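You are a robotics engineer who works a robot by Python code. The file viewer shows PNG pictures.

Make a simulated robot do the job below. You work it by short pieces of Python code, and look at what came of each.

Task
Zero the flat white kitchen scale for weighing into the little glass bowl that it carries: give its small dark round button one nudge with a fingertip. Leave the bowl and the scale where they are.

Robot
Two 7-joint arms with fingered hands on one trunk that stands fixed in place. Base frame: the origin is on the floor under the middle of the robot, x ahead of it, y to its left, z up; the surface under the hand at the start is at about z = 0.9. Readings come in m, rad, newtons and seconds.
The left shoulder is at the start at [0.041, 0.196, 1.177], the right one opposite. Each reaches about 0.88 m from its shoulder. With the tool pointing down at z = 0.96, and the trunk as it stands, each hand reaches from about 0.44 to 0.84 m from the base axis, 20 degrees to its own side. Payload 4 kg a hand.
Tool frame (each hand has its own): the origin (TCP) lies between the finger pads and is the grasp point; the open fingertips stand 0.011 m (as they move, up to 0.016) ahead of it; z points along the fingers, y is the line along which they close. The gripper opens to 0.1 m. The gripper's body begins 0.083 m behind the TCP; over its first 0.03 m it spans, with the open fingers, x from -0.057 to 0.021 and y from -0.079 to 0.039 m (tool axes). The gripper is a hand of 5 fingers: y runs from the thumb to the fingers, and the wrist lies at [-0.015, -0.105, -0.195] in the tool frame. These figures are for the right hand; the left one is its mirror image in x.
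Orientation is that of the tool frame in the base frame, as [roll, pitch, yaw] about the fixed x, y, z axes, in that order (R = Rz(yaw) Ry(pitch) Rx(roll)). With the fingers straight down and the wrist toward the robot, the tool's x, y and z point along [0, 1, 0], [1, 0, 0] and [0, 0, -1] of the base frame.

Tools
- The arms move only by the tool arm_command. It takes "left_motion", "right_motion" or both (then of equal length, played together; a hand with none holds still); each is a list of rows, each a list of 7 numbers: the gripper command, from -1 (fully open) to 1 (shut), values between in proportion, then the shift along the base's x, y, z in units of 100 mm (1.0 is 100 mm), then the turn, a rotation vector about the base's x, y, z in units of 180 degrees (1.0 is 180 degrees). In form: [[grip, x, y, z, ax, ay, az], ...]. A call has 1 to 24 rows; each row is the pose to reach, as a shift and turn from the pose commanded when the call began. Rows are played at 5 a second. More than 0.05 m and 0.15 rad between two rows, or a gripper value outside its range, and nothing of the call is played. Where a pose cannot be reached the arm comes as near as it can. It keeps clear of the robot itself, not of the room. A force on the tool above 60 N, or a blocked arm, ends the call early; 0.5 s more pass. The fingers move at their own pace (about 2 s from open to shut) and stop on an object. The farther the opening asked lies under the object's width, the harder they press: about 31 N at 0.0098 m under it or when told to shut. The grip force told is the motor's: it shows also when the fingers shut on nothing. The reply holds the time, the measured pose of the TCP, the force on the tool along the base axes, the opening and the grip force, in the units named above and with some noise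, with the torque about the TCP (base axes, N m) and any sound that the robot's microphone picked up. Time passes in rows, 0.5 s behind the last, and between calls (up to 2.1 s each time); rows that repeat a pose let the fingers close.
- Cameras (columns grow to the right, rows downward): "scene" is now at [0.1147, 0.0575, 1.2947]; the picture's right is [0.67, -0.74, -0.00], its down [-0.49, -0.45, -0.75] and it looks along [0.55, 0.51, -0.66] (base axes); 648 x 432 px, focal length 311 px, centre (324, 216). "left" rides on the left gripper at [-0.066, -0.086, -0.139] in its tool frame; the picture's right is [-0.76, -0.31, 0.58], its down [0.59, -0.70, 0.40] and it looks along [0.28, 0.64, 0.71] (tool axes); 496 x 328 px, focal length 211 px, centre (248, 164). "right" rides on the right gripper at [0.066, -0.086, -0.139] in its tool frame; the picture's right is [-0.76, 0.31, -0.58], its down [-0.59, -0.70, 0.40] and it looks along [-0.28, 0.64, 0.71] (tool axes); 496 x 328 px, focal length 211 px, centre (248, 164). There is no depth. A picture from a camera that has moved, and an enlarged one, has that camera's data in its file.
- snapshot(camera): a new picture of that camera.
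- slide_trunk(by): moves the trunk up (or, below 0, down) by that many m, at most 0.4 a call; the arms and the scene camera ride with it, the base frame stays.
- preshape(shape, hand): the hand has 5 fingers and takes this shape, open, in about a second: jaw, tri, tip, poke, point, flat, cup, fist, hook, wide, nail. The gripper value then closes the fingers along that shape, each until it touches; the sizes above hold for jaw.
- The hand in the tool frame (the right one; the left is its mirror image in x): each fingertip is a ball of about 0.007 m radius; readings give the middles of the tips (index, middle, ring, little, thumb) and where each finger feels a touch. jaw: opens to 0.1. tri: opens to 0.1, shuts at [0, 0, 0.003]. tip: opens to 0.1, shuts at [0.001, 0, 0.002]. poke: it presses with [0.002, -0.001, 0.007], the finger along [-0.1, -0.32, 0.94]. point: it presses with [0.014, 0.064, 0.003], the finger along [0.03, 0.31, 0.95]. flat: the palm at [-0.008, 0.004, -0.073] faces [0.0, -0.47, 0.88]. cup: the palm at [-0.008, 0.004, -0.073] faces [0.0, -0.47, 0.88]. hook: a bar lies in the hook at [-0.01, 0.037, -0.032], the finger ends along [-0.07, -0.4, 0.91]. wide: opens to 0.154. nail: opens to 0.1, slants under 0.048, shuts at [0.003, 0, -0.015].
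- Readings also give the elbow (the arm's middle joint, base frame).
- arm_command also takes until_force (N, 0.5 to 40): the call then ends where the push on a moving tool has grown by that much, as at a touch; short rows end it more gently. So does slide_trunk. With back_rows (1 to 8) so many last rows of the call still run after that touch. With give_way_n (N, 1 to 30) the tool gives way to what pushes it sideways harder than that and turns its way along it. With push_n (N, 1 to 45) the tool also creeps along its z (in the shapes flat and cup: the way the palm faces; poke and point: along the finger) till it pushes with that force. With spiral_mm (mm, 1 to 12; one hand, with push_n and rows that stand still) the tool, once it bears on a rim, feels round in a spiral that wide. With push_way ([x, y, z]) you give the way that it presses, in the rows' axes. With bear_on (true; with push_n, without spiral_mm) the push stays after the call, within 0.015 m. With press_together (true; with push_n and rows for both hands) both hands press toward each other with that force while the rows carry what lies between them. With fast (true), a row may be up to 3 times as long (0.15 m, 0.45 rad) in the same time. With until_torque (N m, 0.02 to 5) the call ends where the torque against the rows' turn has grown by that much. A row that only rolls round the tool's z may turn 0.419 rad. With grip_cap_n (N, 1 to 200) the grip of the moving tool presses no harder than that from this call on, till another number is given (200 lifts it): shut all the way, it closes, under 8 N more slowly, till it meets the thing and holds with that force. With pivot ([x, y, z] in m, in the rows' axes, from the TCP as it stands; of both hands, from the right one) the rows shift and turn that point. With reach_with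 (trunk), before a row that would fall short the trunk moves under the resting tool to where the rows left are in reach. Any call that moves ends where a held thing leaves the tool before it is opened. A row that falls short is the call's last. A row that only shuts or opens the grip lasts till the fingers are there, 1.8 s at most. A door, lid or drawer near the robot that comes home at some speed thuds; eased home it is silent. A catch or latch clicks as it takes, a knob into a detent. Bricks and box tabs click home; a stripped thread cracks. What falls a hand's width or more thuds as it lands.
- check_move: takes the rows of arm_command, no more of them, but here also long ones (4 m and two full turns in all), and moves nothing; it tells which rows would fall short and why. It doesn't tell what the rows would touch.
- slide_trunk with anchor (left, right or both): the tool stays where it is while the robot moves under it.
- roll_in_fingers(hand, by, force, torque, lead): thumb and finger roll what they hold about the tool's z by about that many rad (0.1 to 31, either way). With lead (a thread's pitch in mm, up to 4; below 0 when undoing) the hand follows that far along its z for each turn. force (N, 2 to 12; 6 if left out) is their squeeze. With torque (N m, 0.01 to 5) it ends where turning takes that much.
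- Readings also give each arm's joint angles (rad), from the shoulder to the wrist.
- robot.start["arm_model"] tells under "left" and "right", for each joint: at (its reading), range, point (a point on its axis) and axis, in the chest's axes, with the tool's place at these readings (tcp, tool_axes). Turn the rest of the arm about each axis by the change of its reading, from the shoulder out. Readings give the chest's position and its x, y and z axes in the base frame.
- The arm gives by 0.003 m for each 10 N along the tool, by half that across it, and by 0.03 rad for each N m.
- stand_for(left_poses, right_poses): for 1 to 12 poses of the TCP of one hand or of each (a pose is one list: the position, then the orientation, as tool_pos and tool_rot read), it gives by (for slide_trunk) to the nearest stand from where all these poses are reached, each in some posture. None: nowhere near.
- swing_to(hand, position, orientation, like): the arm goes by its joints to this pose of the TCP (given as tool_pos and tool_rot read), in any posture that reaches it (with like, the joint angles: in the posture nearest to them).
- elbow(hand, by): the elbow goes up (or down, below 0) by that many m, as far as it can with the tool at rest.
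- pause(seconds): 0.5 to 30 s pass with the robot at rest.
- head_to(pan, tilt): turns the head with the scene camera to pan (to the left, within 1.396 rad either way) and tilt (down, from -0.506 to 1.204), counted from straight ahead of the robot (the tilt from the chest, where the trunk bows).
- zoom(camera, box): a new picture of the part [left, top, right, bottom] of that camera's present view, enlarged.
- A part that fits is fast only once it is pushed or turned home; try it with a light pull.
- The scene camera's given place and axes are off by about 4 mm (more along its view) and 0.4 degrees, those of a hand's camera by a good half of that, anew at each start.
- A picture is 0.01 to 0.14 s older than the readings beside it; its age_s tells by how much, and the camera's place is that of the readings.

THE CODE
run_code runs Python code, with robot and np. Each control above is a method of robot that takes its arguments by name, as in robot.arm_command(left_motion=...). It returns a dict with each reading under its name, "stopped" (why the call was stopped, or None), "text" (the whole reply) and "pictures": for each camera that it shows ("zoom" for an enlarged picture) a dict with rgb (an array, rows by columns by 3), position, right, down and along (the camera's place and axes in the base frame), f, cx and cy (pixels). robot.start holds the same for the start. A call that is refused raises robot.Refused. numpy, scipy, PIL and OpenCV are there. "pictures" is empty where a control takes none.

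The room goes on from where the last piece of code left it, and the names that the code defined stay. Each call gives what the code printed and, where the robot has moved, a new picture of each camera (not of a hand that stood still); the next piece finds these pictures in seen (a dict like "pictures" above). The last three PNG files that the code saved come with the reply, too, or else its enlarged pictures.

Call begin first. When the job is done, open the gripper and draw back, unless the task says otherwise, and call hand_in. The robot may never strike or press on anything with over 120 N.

Request:
begin()

```text
The code runs in /workdir/runs/start0.
time: 0.0
left_tool_pos: [0.3402, 0.4949, 1.1111]
left_tool_rot: [3.141, 0.0, 1.571]
left_ft_force: [0.1, -0.2, -0.6]
left_moment: [-0.02, 0.0, -0.01]
left_opening: 0.1
left_grasp_force: 0.0
left_shape: jaw
left_fingertips: [[-0.0059, 0.0544, 0.0003], [0.0109, 0.0569, 0.004], [0.0277, 0.0574, 0.0001], [0.0436, 0.0527, -0.021], [-0.0012, -0.0574, 0.0028]]
left_joint angles: [-0.075, 1.141, 1.009, 2.068, 1.381, -1.855, 0.129]
left_elbow: [0.0405, 0.5157, 1.0573]
right_tool_pos: [0.5137, 0.0968, 1.1927]
right_tool_rot: [-3.14, 0.0, 1.571]
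right_ft_force: [-0.4, 0.5, -0.2]
right_moment: [0.03, -0.01, 0.0]
right_opening: 0.1
right_grasp_force: 0.1
right_shape: jaw
right_fingertips: [[0.0056, 0.0546, 0.0003], [-0.0112, 0.0572, 0.004], [-0.0282, 0.0573, 0.0005], [-0.0429, 0.0531, -0.0213], [0.0002, -0.0578, 0.0028]]
right_joint angles: [2.011, 0.164, -1.388, 1.59, -1.843, 1.709, -1.761]
right_elbow: [0.358, -0.2213, 1.3053]
trunk travel left (down, up): [-0.375, 0.372]
chest position: [0.022, -0.0, 1.177]
chest axes: [[0.9974, 0.0004, -0.0715], [-0.0004, 1.0, -0.0002], [0.0715, 0.0002, 0.9974]]
head pan, tilt: [0.74, 0.721]
at 0 s; pictures: scene, right, left
```

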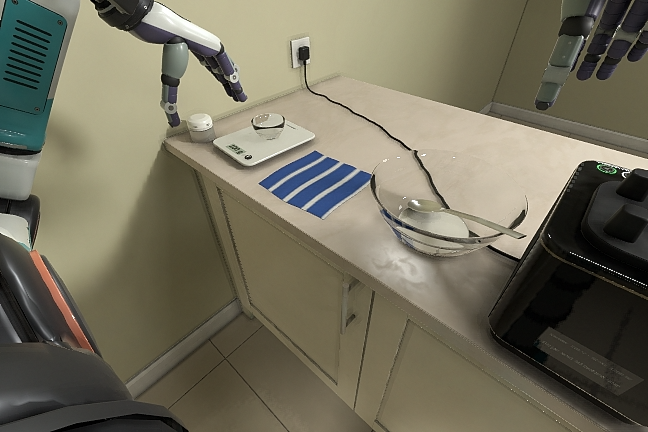

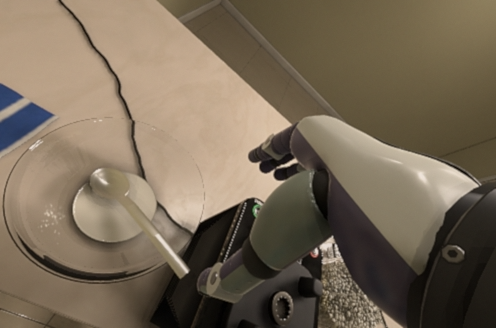

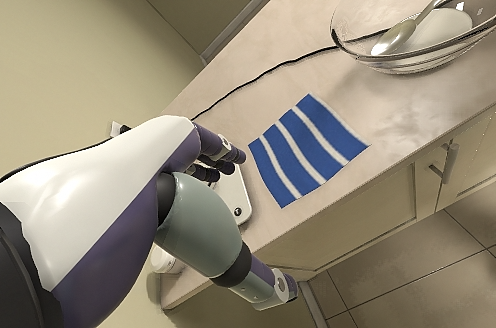

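```python
print(robot.start.keys())
for k,v in robot.start['pictures'].items():
    print(k,{a:b for a,b in v.items() if a!='rgb'})
r=robot.zoom(camera='scene',box=[200,95,326,179])
print(r['text'])
r2=robot.zoom(camera='left',box=[190,160,290,240])
print(r2['text'])
```

```text
dict_keys(['stopped', 'text', 'time', 'left_tool_pos', 'left_tool_rot', 'left_ft_force', 'left_moment', 'left_opening', 'left_grasp_force', 'left_shape', 'left_fingertips', 'left_joint angles', 'left_elbow', 'right_tool_pos', 'right_tool_rot', 'right_ft_force', 'right_moment', 'right_opening', 'right_grasp_force', 'right_shape', 'right_fingertips', 'right_joint angles', 'right_elbow', 'trunk travel left (down, up)', 'chest position', 'chest axes', 'head pan, tilt', 'pictures', 'arm_model'])
scene {'position': array([0.1147, 0.0575, 1.2947]), 'right': array([ 6.742e-01, -7.385e-01, -1.000e-04]), 'down': array([-0.4882, -0.4456, -0.7504]), 'along': array([ 0.5542,  0.506 , -0.6609]), 'f': 310.9, 'cx': 324.0, 'cy': 216.0, 'age_s': 0.084}
right {'position': array([0.4283, 0.1608, 1.3314]), 'right': array([ 0.3071, -0.7566,  0.5773]), 'down': array([-0.7032, -0.5891, -0.398 ]), 'along': array([ 0.6413, -0.2838, -0.7129]), 'f': 210.7, 'cx': 248.0, 'cy': 164.0, 'age_s': 0.098}
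left {'position': array([0.2542, 0.4304, 1.2516]), 'right': array([-0.3075, -0.7566, -0.5772]), 'down': array([-0.7036,  0.5891, -0.3974]), 'along': array([ 0.6406,  0.284 , -0.7135]), 'f': 210.7, 'cx': 248.0, 'cy': 164.0, 'age_s': 0.087}
5.14 times; it has an f, cx and cy of its own
4.10 times; it has an f, cx and cy of its own
at 0 s; pictures: 002_zoom.png, 003_zoom.png
```

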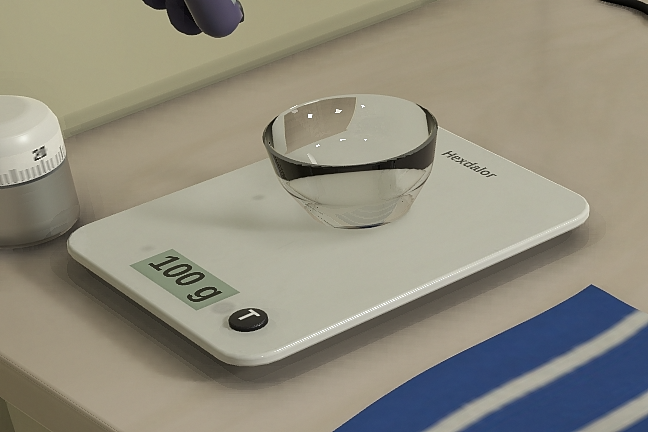

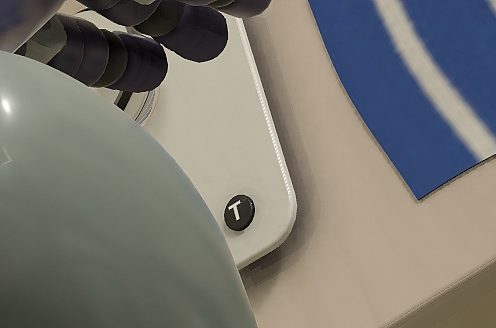

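```python
zs=r['pictures']['zoom']; zl=r2['pictures']['zoom']
def ray(p,u,v):
    d=p['along']+p['right']*(u-p['cx'])/p['f']+p['down']*(v-p['cy'])/p['f']
    return np.array(p['position']),d/np.linalg.norm(d)
def tri(rs):
    A=np.zeros((3,3));b=np.zeros(3)
    for o,d in rs:
        M=np.eye(3)-np.outer(d,d);A+=M;b+=M@o
    x=np.linalg.solve(A,b)
    return x,[np.linalg.norm((np.eye(3)-np.outer(d,d))@(x-o)) for o,d in rs]
def onz(p,u,v,z):
    o,d=ray(p,u,v);return o+d*(z-o[2])/d[2]
def proj(p,x):
    w=np.array(x)-p['position'];a=w@p['along']
    return np.array([p['cx']+p['f']*(w@p['right'])/a,p['cy']+p['f']*(w@p['down'])/a])
np.set_printoptions(precision=4,suppress=True)
B,e=tri([ray(zs,248.5,318),ray(zl,239.5,212)]);print(B,e)
S=robot.start['pictures']['scene'];L=robot.start['pictures']['left']
print('cloth corner',tri([ray(S,258.5,183),ray(zl,417,200)]))
print('cloth corner',tri([ray(S,323,219),ray(L,371,145)]))
for n,(u,v) in dict(c1=(62,243),c2=(240,372),c3=(600,208),bowlbase=(355,208),timer=(25,220)).items(): print(n,onz(zs,u,v,B[2]-0.003))
print(onz(zs,248.5-20,319,B[2]),onz(zs,248.5+20,319,B[2]))
```

```text
[0.4734 0.6304 0.9095] [np.float64(0.0004005353068044369), np.float64(0.0004005353068046302)]
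cloth corner (array([0.4339, 0.5471, 0.8932]), [np.float64(0.0011581058709992924), np.float64(0.0011581058709992935)])
cloth corner (array([0.4382, 0.3566, 0.8982]), [np.float64(0.0011281413922493168), np.float64(0.001128141392249332)])
c1 [0.4582 0.7631 0.9065]
c2 [0.4454 0.6001 0.9065]
c3 [0.668  0.5892 0.9065]
bowlbase [0.582  0.6834 0.9065]
timer [0.459  0.7986 0.9065]
[0.467  0.6366 0.9095] [0.4796 0.6229 0.9095]
at 0 s; pictures: none, as the robot has not moved
```

```python
r=robot.preshape(shape='poke',hand='left');print(r['text'])
p=np.array(r['left_tool_pos'])
d=(np.array([0.473,0.630,1.0])-p)*10
d2=(np.array([0.473,0.630,0.905])-p)*10
print(robot.check_move(left_motion=[[-1,*d,0,0,0],[-1,*d2,0,0,0]])['text'])
```

```text
time: 1.6
left_tool_pos: [0.3401, 0.4949, 1.1111]
left_tool_rot: [3.141, 0.0, 1.573]
left_ft_force: [-0.6, 0.4, -0.5]
left_moment: [0.01, -0.04, 0.02]
left_opening: 0.0
left_grasp_force: 0.1
left_shape: poke
left_fingertips: [[-0.0031, 0.0067, 0.002], [0.0076, -0.0098, -0.0284], [0.0241, -0.0144, -0.0336], [0.0363, -0.0126, -0.0399], [-0.0098, 0.0005, -0.0371]]
left_joint angles: [-0.075, 1.141, 1.009, 2.068, 1.381, -1.855, 0.129]
left_elbow: [0.0405, 0.5157, 1.0573]
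right_tool_pos: [0.5137, 0.0968, 1.1927]
right_tool_rot: [-3.14, 0.0, 1.571]
right_ft_force: [0.2, 0.0, 0.3]
right_moment: [0.01, -0.02, 0.02]
right_opening: 0.1
right_grasp_force: 0.1
right_shape: jaw
right_fingertips: [[0.0056, 0.0546, 0.0003], [-0.0112, 0.0572, 0.004], [-0.0282, 0.0573, 0.0005], [-0.0429, 0.0531, -0.0213], [0.0002, -0.0578, 0.0028]]
right_joint angles: [2.011, 0.164, -1.386, 1.59, -1.843, 1.709, -1.761]
right_elbow: [0.358, -0.2213, 1.3053]
trunk travel left (down, up): [-0.375, 0.372]
chest position: [0.0219, -0.0, 1.1771]
chest axes: [[0.9974, 0.0004, -0.0715], [-0.0004, 1.0, -0.0002], [0.0715, 0.0002, 0.9974]]
head pan, tilt: [0.74, 0.721]
every row is in reach
left fingertips at the last pose, as now bent (base frame): [[0.48, 0.626, 0.904], [0.463, 0.638, 0.934], [0.458, 0.653, 0.94], [0.46, 0.665, 0.946], [0.474, 0.619, 0.943]]
at 2 s; pictures: scene, left
```

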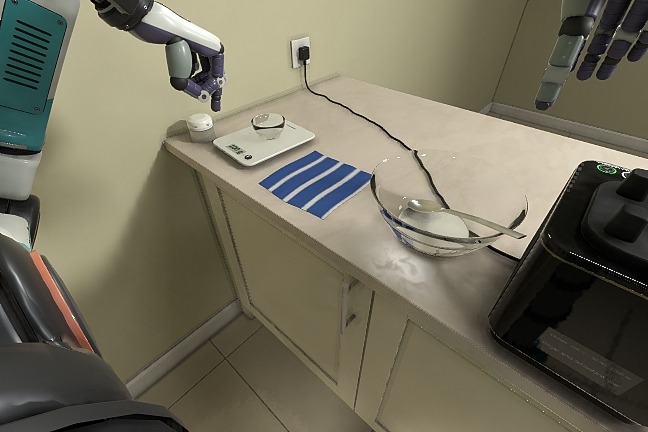

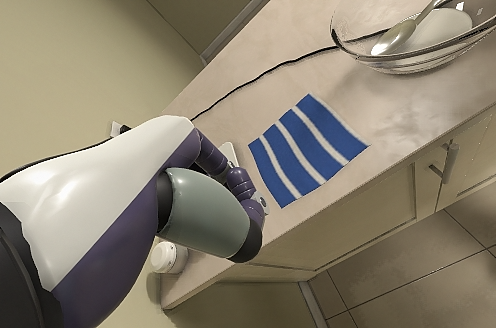

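```python
from scipy.spatial.transform import Rotation as Rot
def tip(r):
    R=Rot.from_euler('xyz',r['left_tool_rot']).as_matrix()
    return np.array(r['left_tool_pos'])+R@np.array(r['left_fingertips'][0])
def mv(d,step=0.02,g=-1,hold=1,**k):
    d=np.array(d,float);n=max(1,int(np.ceil(np.linalg.norm(d)/step)))
    rows=[[g,*(d*10*(i+1)/n),0,0,0] for i in range(n)]
    rows+= [rows[-1]]*hold
    return robot.arm_command(left_motion=[[float(x) for x in w] for w in rows],**k)
t=tip(r)
r=mv([B[0]-t[0],B[1]-t[1],-0.03]);print(r['stopped'],tip(r),r['left_elbow'])
r=mv([0,0,0.995-tip(r)[2]]);print(r['text'],tip(r))
z1=robot.zoom(camera='scene',box=[200,95,326,179])['pictures']['zoom']
```

```text
None [0.4696 0.6289 1.0834] [0.071, 0.5398, 1.198]
time: 7.2
left_tool_pos: [0.4653, 0.6339, 0.9937]
left_tool_rot: [3.141, 0.0, 1.571]
left_ft_force: [0.0, 0.5, 0.0]
left_moment: [-0.03, 0.0, 0.01]
left_opening: 0.0
left_grasp_force: 0.0
left_shape: poke
left_fingertips: [[-0.0036, 0.0022, -0.0001], [0.0092, -0.0112, -0.0303], [0.024, -0.0168, -0.0415], [0.034, -0.0164, -0.0477], [-0.0071, -0.0027, -0.0398]]
left_joint angles: [-0.183, 1.482, 0.405, 1.351, 1.628, -1.073, -0.29]
left_elbow: [0.0646, 0.5372, 1.154]
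right_tool_pos: [0.5135, 0.0965, 1.1917]
right_tool_rot: [-3.138, 0.0, 1.571]
right_ft_force: [-0.2, -0.6, 0.6]
right_moment: [-0.01, 0.01, 0.01]
right_opening: 0.1
right_grasp_force: 0.0
right_shape: jaw
right_fingertips: [[0.0056, 0.0546, 0.0003], [-0.0112, 0.0572, 0.004], [-0.0282, 0.0573, 0.0005], [-0.0429, 0.0531, -0.0213], [0.0002, -0.0578, 0.0028]]
right_joint angles: [2.009, 0.164, -1.389, 1.592, -1.845, 1.707, -1.758]
right_elbow: [0.3604, -0.2232, 1.3066]
left joints allow a turn about the tool's z of: [0.873, -2.793]
trunk travel left (down, up): [-0.375, 0.372]
chest position: [0.0221, 0.0, 1.1792]
chest axes: [[0.9975, 0.0001, -0.0707], [-0.0001, 1.0, -0.0003], [0.0707, 0.0003, 0.9975]]
head pan, tilt: [0.74, 0.721] [0.4675 0.6303 0.9938]
at 7 s; pictures: scene, left, 009_zoom.png
```

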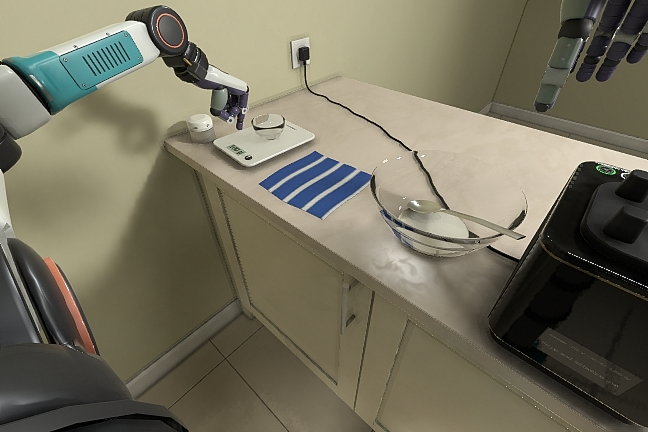

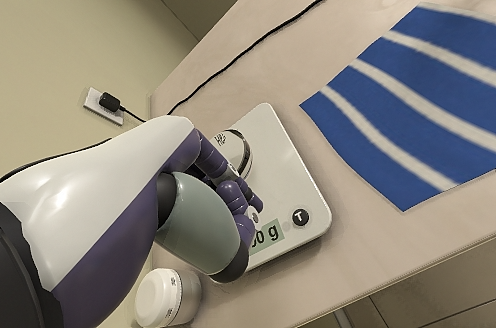

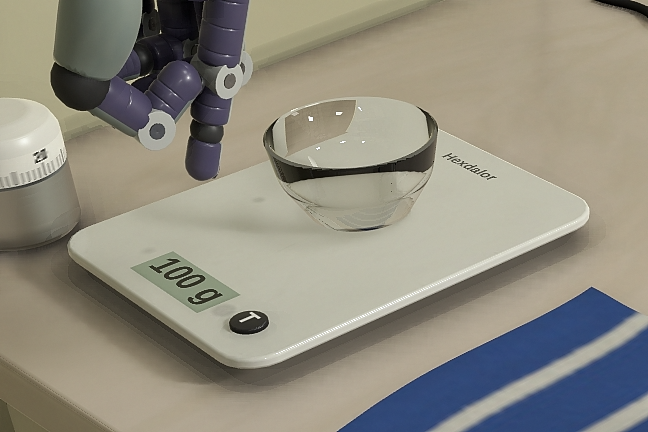

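```python
import cv2
def dark_center(p,guess,rad):
    g=p['rgb'].astype(float).mean(2);u,v=guess
    m=np.zeros(g.shape,np.uint8);cv2.circle(m,(int(u),int(v)),rad,1,-1)
    mm=((g<75)&(m>0)).astype(np.uint8)
    cs,_=cv2.findContours(mm,cv2.RETR_EXTERNAL,cv2.CHAIN_APPROX_NONE)
    c=cv2.convexHull(max(cs,key=cv2.contourArea));M=cv2.moments(c)
    return M['m10']/M['m00']+.5,M['m01']/M['m00']+.5
zl2=robot.zoom(camera='left',box=[240,177,340,243])['pictures']['zoom']
c2=dark_center(zl2,proj(zl2,B),60);c1=dark_center(zl,(239,212),24);cs=dark_center(zs,(248,319),28);cs2=dark_center(z1,(249,322),28)
print(c1,c2,cs,cs2,proj(zl2,B))
print(tri([ray(zl,*c1),ray(zl2,*c2)]))
print(tri([ray(zs,*cs),ray(zl2,*c2)]))
B2,e=tri([ray(zs,*cs),ray(z1,*cs2),ray(zl,*c1),ray(zl2,*c2)]);print(B2,e)
print('tip in scene',proj(z1,tip(r)),'in left',proj(zl2,tip(r)))
```

```text
(239.552303359485, 212.95805672902836) (294.95307338790747, 201.32083871894298) (248.27488873272426, 320.1816584680253) (248.83831908831908, 322.6602564102564) [268.0264 202.3441]
(array([0.4633, 0.6212, 0.9249]), [np.float64(0.0007882170567602298), np.float64(0.0007882170567599934)])
(array([0.4691, 0.6238, 0.913 ]), [np.float64(0.00022576079050303077), np.float64(0.0002257607905029539)])
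[0.4698 0.6257 0.9124] [np.float64(0.000690093017190568), np.float64(0.0006277094270072195), np.float64(0.002747223076741677), np.float64(0.0017081221911882767)]
tip in scene [205.8267 154.0468] in left [ 69.6202 122.1245]
at 7 s; pictures: 011_zoom.png
```

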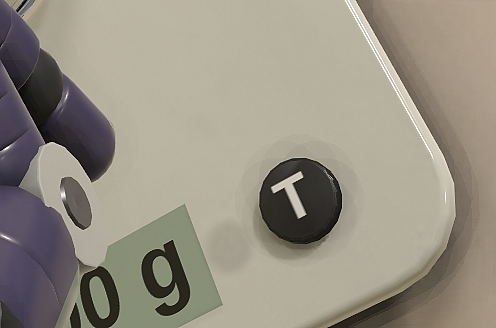

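```python
t=tip(r)
r=mv(np.array([0.469,0.6245,0.945])-t,step=0.012,hold=2);print(r['stopped'],tip(r),r['left_ft_force'],r['left_fingertips'][0])
z2=robot.zoom(camera='scene',box=[195,115,303,187])['pictures']['zoom']
zl3=robot.zoom(camera='left',box=[230,177,330,243])['pictures']['zoom']
print(proj(z2,tip(r)),proj(zl3,tip(r)),proj(z2,B2),proj(zl3,B2))
```

```text
None [0.4703 0.6234 0.9445] [1.0, -0.1, -0.7] [-0.0036, 0.0022, -0.0001]
[306.6917 175.6753] [128.134  118.1025] [315.7538 247.7818] [213.7955 173.4528]
at 10 s; pictures: scene, left, 013_zoom.png, 014_zoom.png
```

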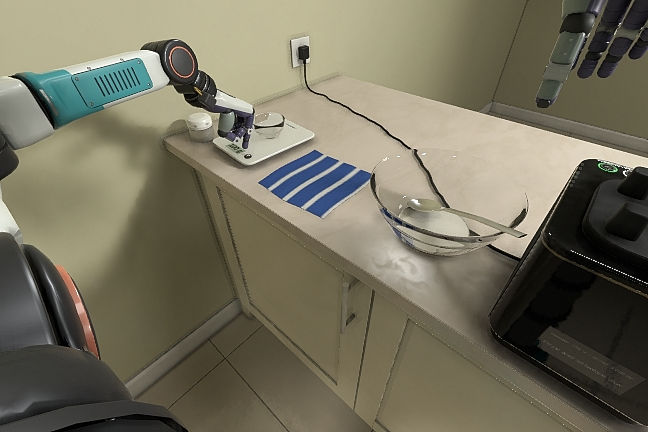

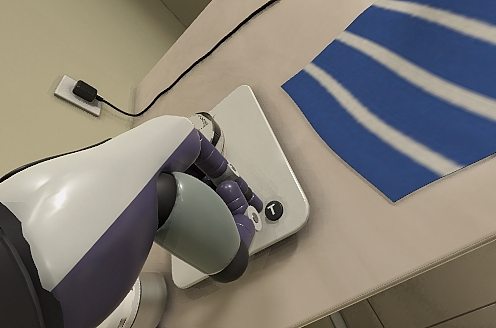

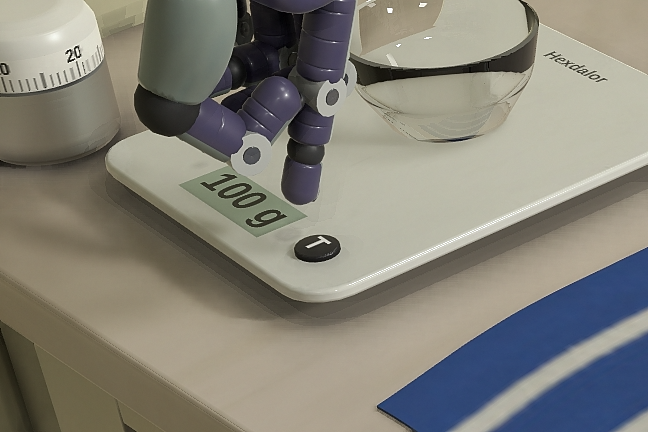

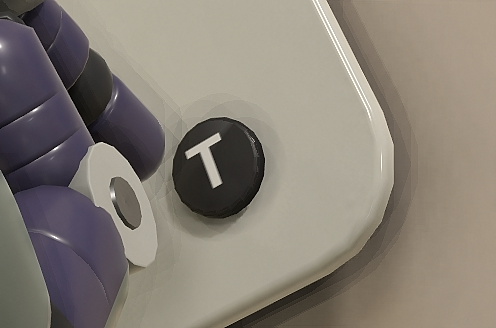

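```python
T,e=tri([ray(z2,300,187),ray(zl3,130,146)]);print('tip',T,e,T-tip(r))
Bt,e=tri([ray(z2,317,246),ray(zl3,218,165)]);print('btn',Bt,e)
print(Bt-T)
print(tri([ray(zl,239,211.5),ray(zl2,300,199),ray(zl3,218,165)]))
print(r['left_tool_pos'],r['left_tool_rot'])
from PIL import Image
Image.fromarray(z2['rgb'][120:290,240:380]).resize((700,850),Image.BICUBIC).save('a.png')
```

```text
tip [0.4692 0.6277 0.9386] [np.float64(5.434057893976812e-05), np.float64(5.4340578939631334e-05)] [-0.0011  0.0043 -0.0059]
btn [0.4696 0.6235 0.9143] [np.float64(0.0002622996945770653), np.float64(0.0002622996945769175)]
[ 0.0003 -0.0041 -0.0243]
(array([0.4617, 0.6185, 0.9292]), [np.float64(0.0010714777547494213), np.float64(0.0004201006535483454), np.float64(0.0007057791591692631)])
[0.4681, 0.627, 0.9444] [-3.14, 0.0, 1.571]
at 10 s; pictures: a.png
```

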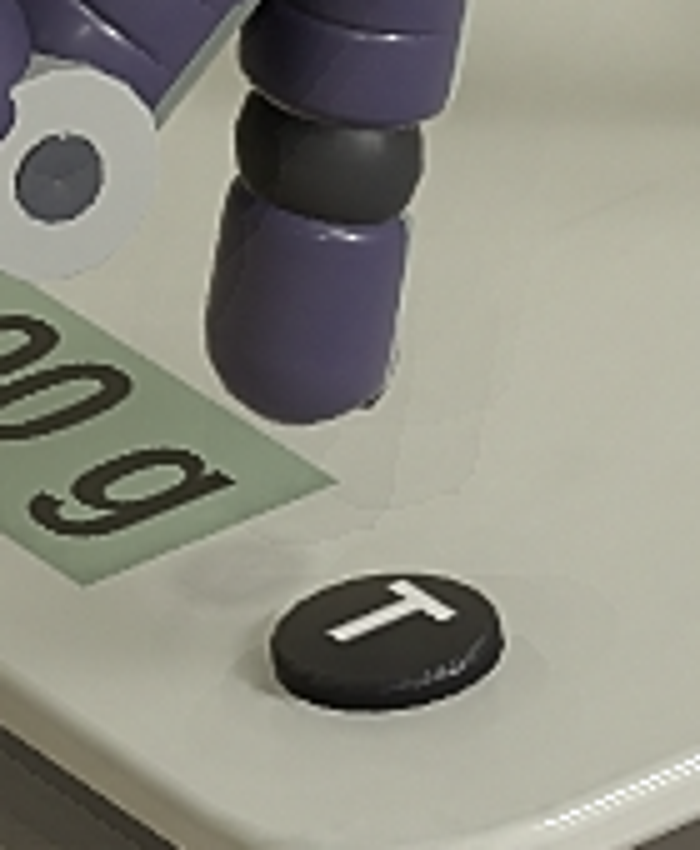

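```python
r=mv([0,-0.0035,-0.010],step=0.004,hold=2,until_force=3);print(r['stopped'],tip(r),r['left_ft_force'])
z3=robot.zoom(camera='scene',box=[195,115,303,187])['pictures']['zoom']
zl4=robot.zoom(camera='left',box=[215,172,315,238])['pictures']['zoom']
print(proj(z3,tip(r)),proj(zl4,tip(r)),proj(z3,Bt),proj(zl4,Bt))
```

```text
None [0.4711 0.6203 0.9349] [-0.4, -0.2, -1.1]
[317.3047 199.8449] [200.6205 143.4353] [317.5554 245.4416] [252.7227 191.2191]
at 11 s; pictures: scene, left, 017_zoom.png, 018_zoom.png
```

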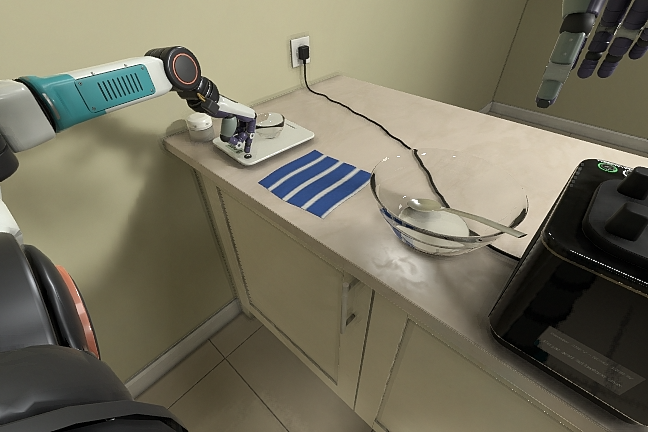

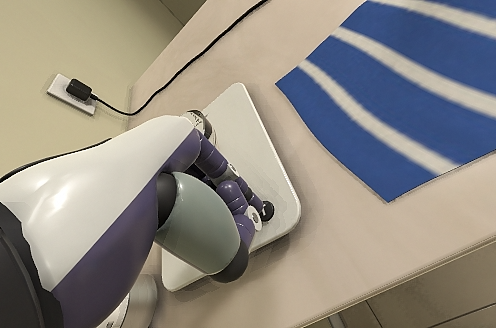

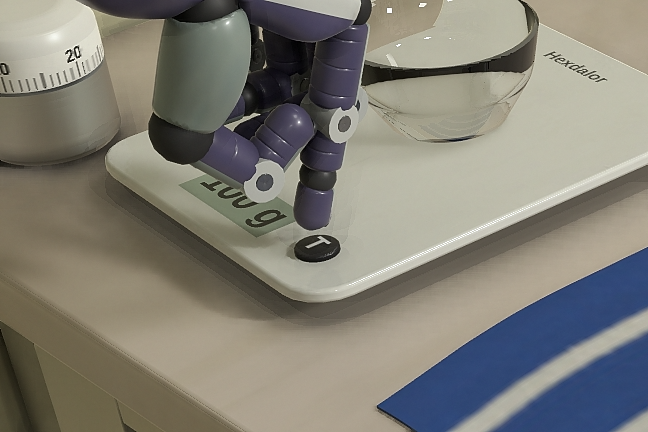

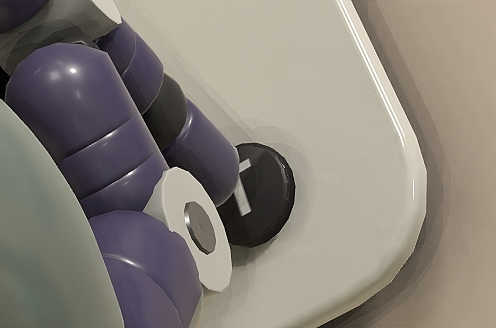

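```python
rows=[[-1,0,0,-0.01*(i+1),0,0,0] for i in range(19)]+[[-1,0,0,0.02,0,0,0],[-1,0,0,0.2,0,0,0],[-1,0,0,0.4,0,0,0]]
r=robot.arm_command(left_motion=rows,until_force=3.5,back_rows=3);print(r['text'],tip(r))
z4=robot.zoom(camera='scene',box=[200,105,326,189])['pictures']['zoom']
```

```text
time: 14.6
left_tool_pos: [0.468, 0.6246, 0.9846]
left_tool_rot: [3.141, 0.0, 1.573]
left_ft_force: [-1.7, -1.8, -0.5]
left_moment: [-0.01, 0.02, 0.02]
left_opening: 0.0
left_grasp_force: 0.0
left_shape: poke
left_fingertips: [[-0.0036, 0.0022, -0.0001], [0.0092, -0.0112, -0.0303], [0.024, -0.0168, -0.0415], [0.034, -0.0164, -0.0477], [-0.0071, -0.0027, -0.0398]]
left_joint angles: [-0.244, 1.478, 0.45, 1.389, 1.613, -1.054, -0.253]
left_elbow: [0.0627, 0.5403, 1.147]
right_tool_pos: [0.5137, 0.0972, 1.1925]
right_tool_rot: [-3.138, 0.0, 1.571]
right_ft_force: [0.3, 0.9, 1.5]
right_moment: [0.0, 0.0, -0.03]
right_opening: 0.1
right_grasp_force: 0.0
right_shape: jaw
right_fingertips: [[0.0056, 0.0546, 0.0003], [-0.0112, 0.0572, 0.004], [-0.0282, 0.0573, 0.0005], [-0.0429, 0.0531, -0.0213], [0.0002, -0.0578, 0.0028]]
right_joint angles: [2.016, 0.162, -1.384, 1.587, -1.84, 1.712, -1.761]
right_elbow: [0.3607, -0.2236, 1.3062]
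left joints allow a turn about the tool's z of: [1.047, -2.793]
a touch in row 11; it went on from row 20
trunk travel left (down, up): [-0.373, 0.374]
chest position: [0.022, 0.0004, 1.1752]
chest axes: [[0.9973, -0.0001, -0.0729], [0.0001, 1.0, -0.0002], [0.0729, 0.0002, 0.9973]]
head pan, tilt: [0.74, 0.721]
heard: click [0.4702 0.621  0.9847]
at 15 s; pictures: scene, left, 021_zoom.png
```

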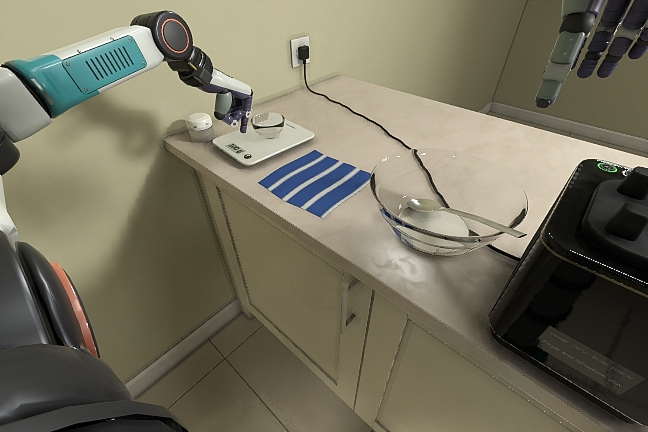

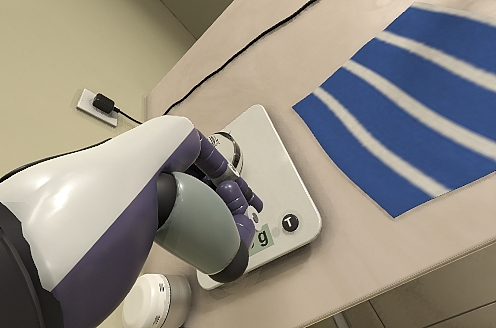

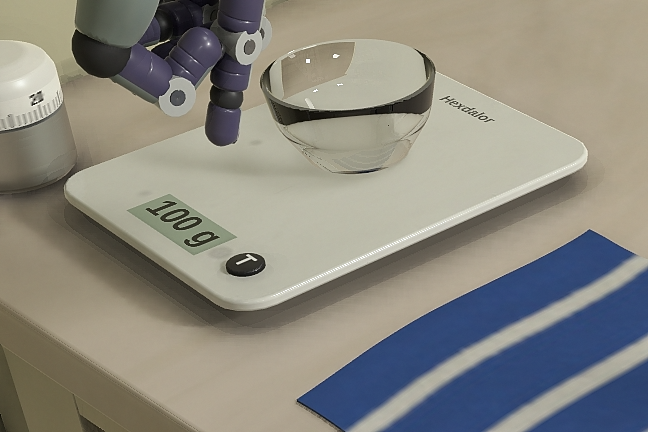

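```python
r=robot.pause(seconds=3);print(r['time'],r['stopped'],r['text'][-120:])
z5=robot.zoom(camera='scene',box=[200,105,326,189])['pictures']['zoom']
```

```text
17.6 None chest axes: [[0.9973, 0.0001, -0.0729], [-0.0002, 1.0, -0.0002], [0.0729, 0.0002, 0.9973]]
head pan, tilt: [0.74, 0.721]
at 18 s; pictures: scene, 024_zoom.png
```

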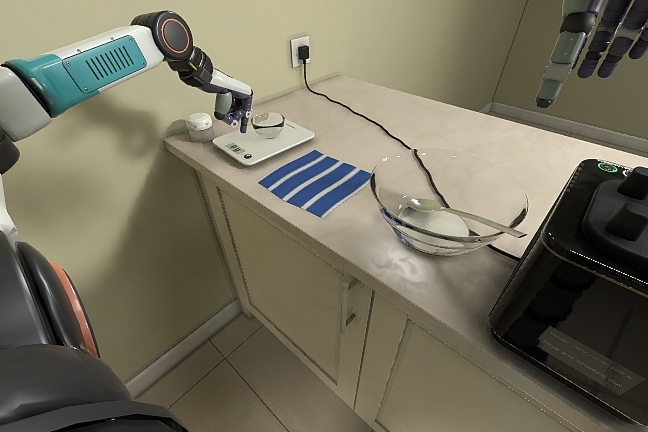

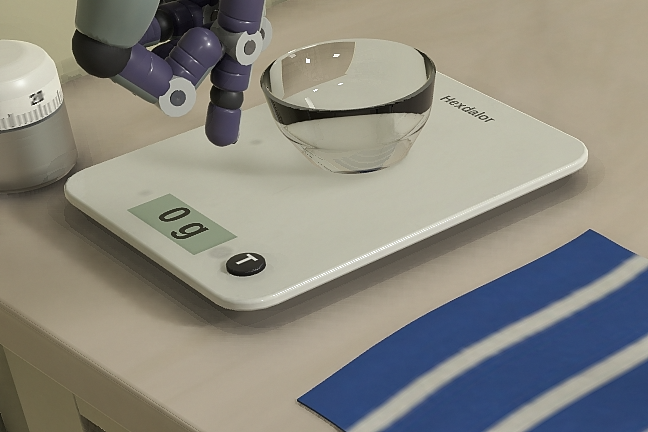

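```python
r=mv([0,0,0.11],step=0.02);print(r['stopped'])
r=mv(np.array([0.3402,0.4949,1.1111])-np.array(r['left_tool_pos']),step=0.02);print(r['stopped'],r['left_tool_pos'])
r=robot.preshape(shape='jaw',hand='left')
r=robot.pause(seconds=3);print(r['left_opening'],r['left_ft_force'],r['stopped'])
z6=robot.zoom(camera='scene',box=[200,95,326,179])['pictures']['zoom']
```

```text
None
None [0.3396, 0.4955, 1.1117]
0.0995 [0.1, -0.2, 0.0] None
at 26 s; pictures: scene, left, 030_zoom.png
```

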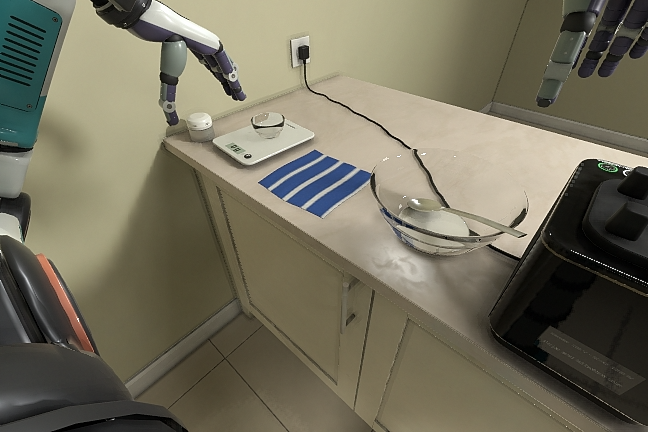

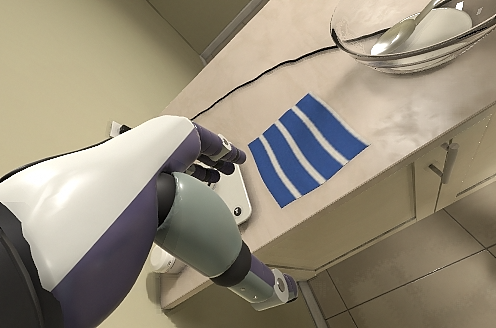

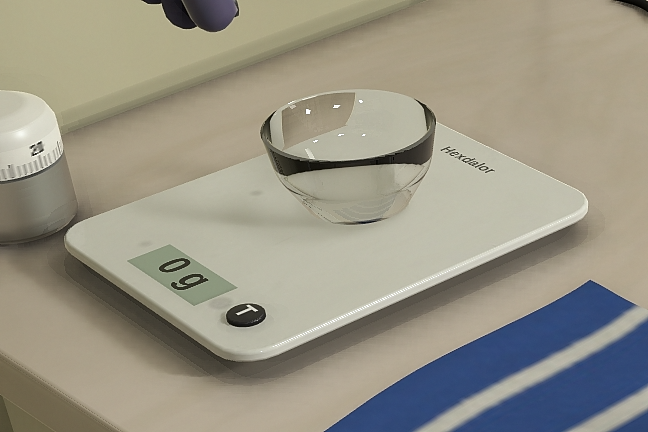

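Request:
hand_in()

```text
Handed in.
```

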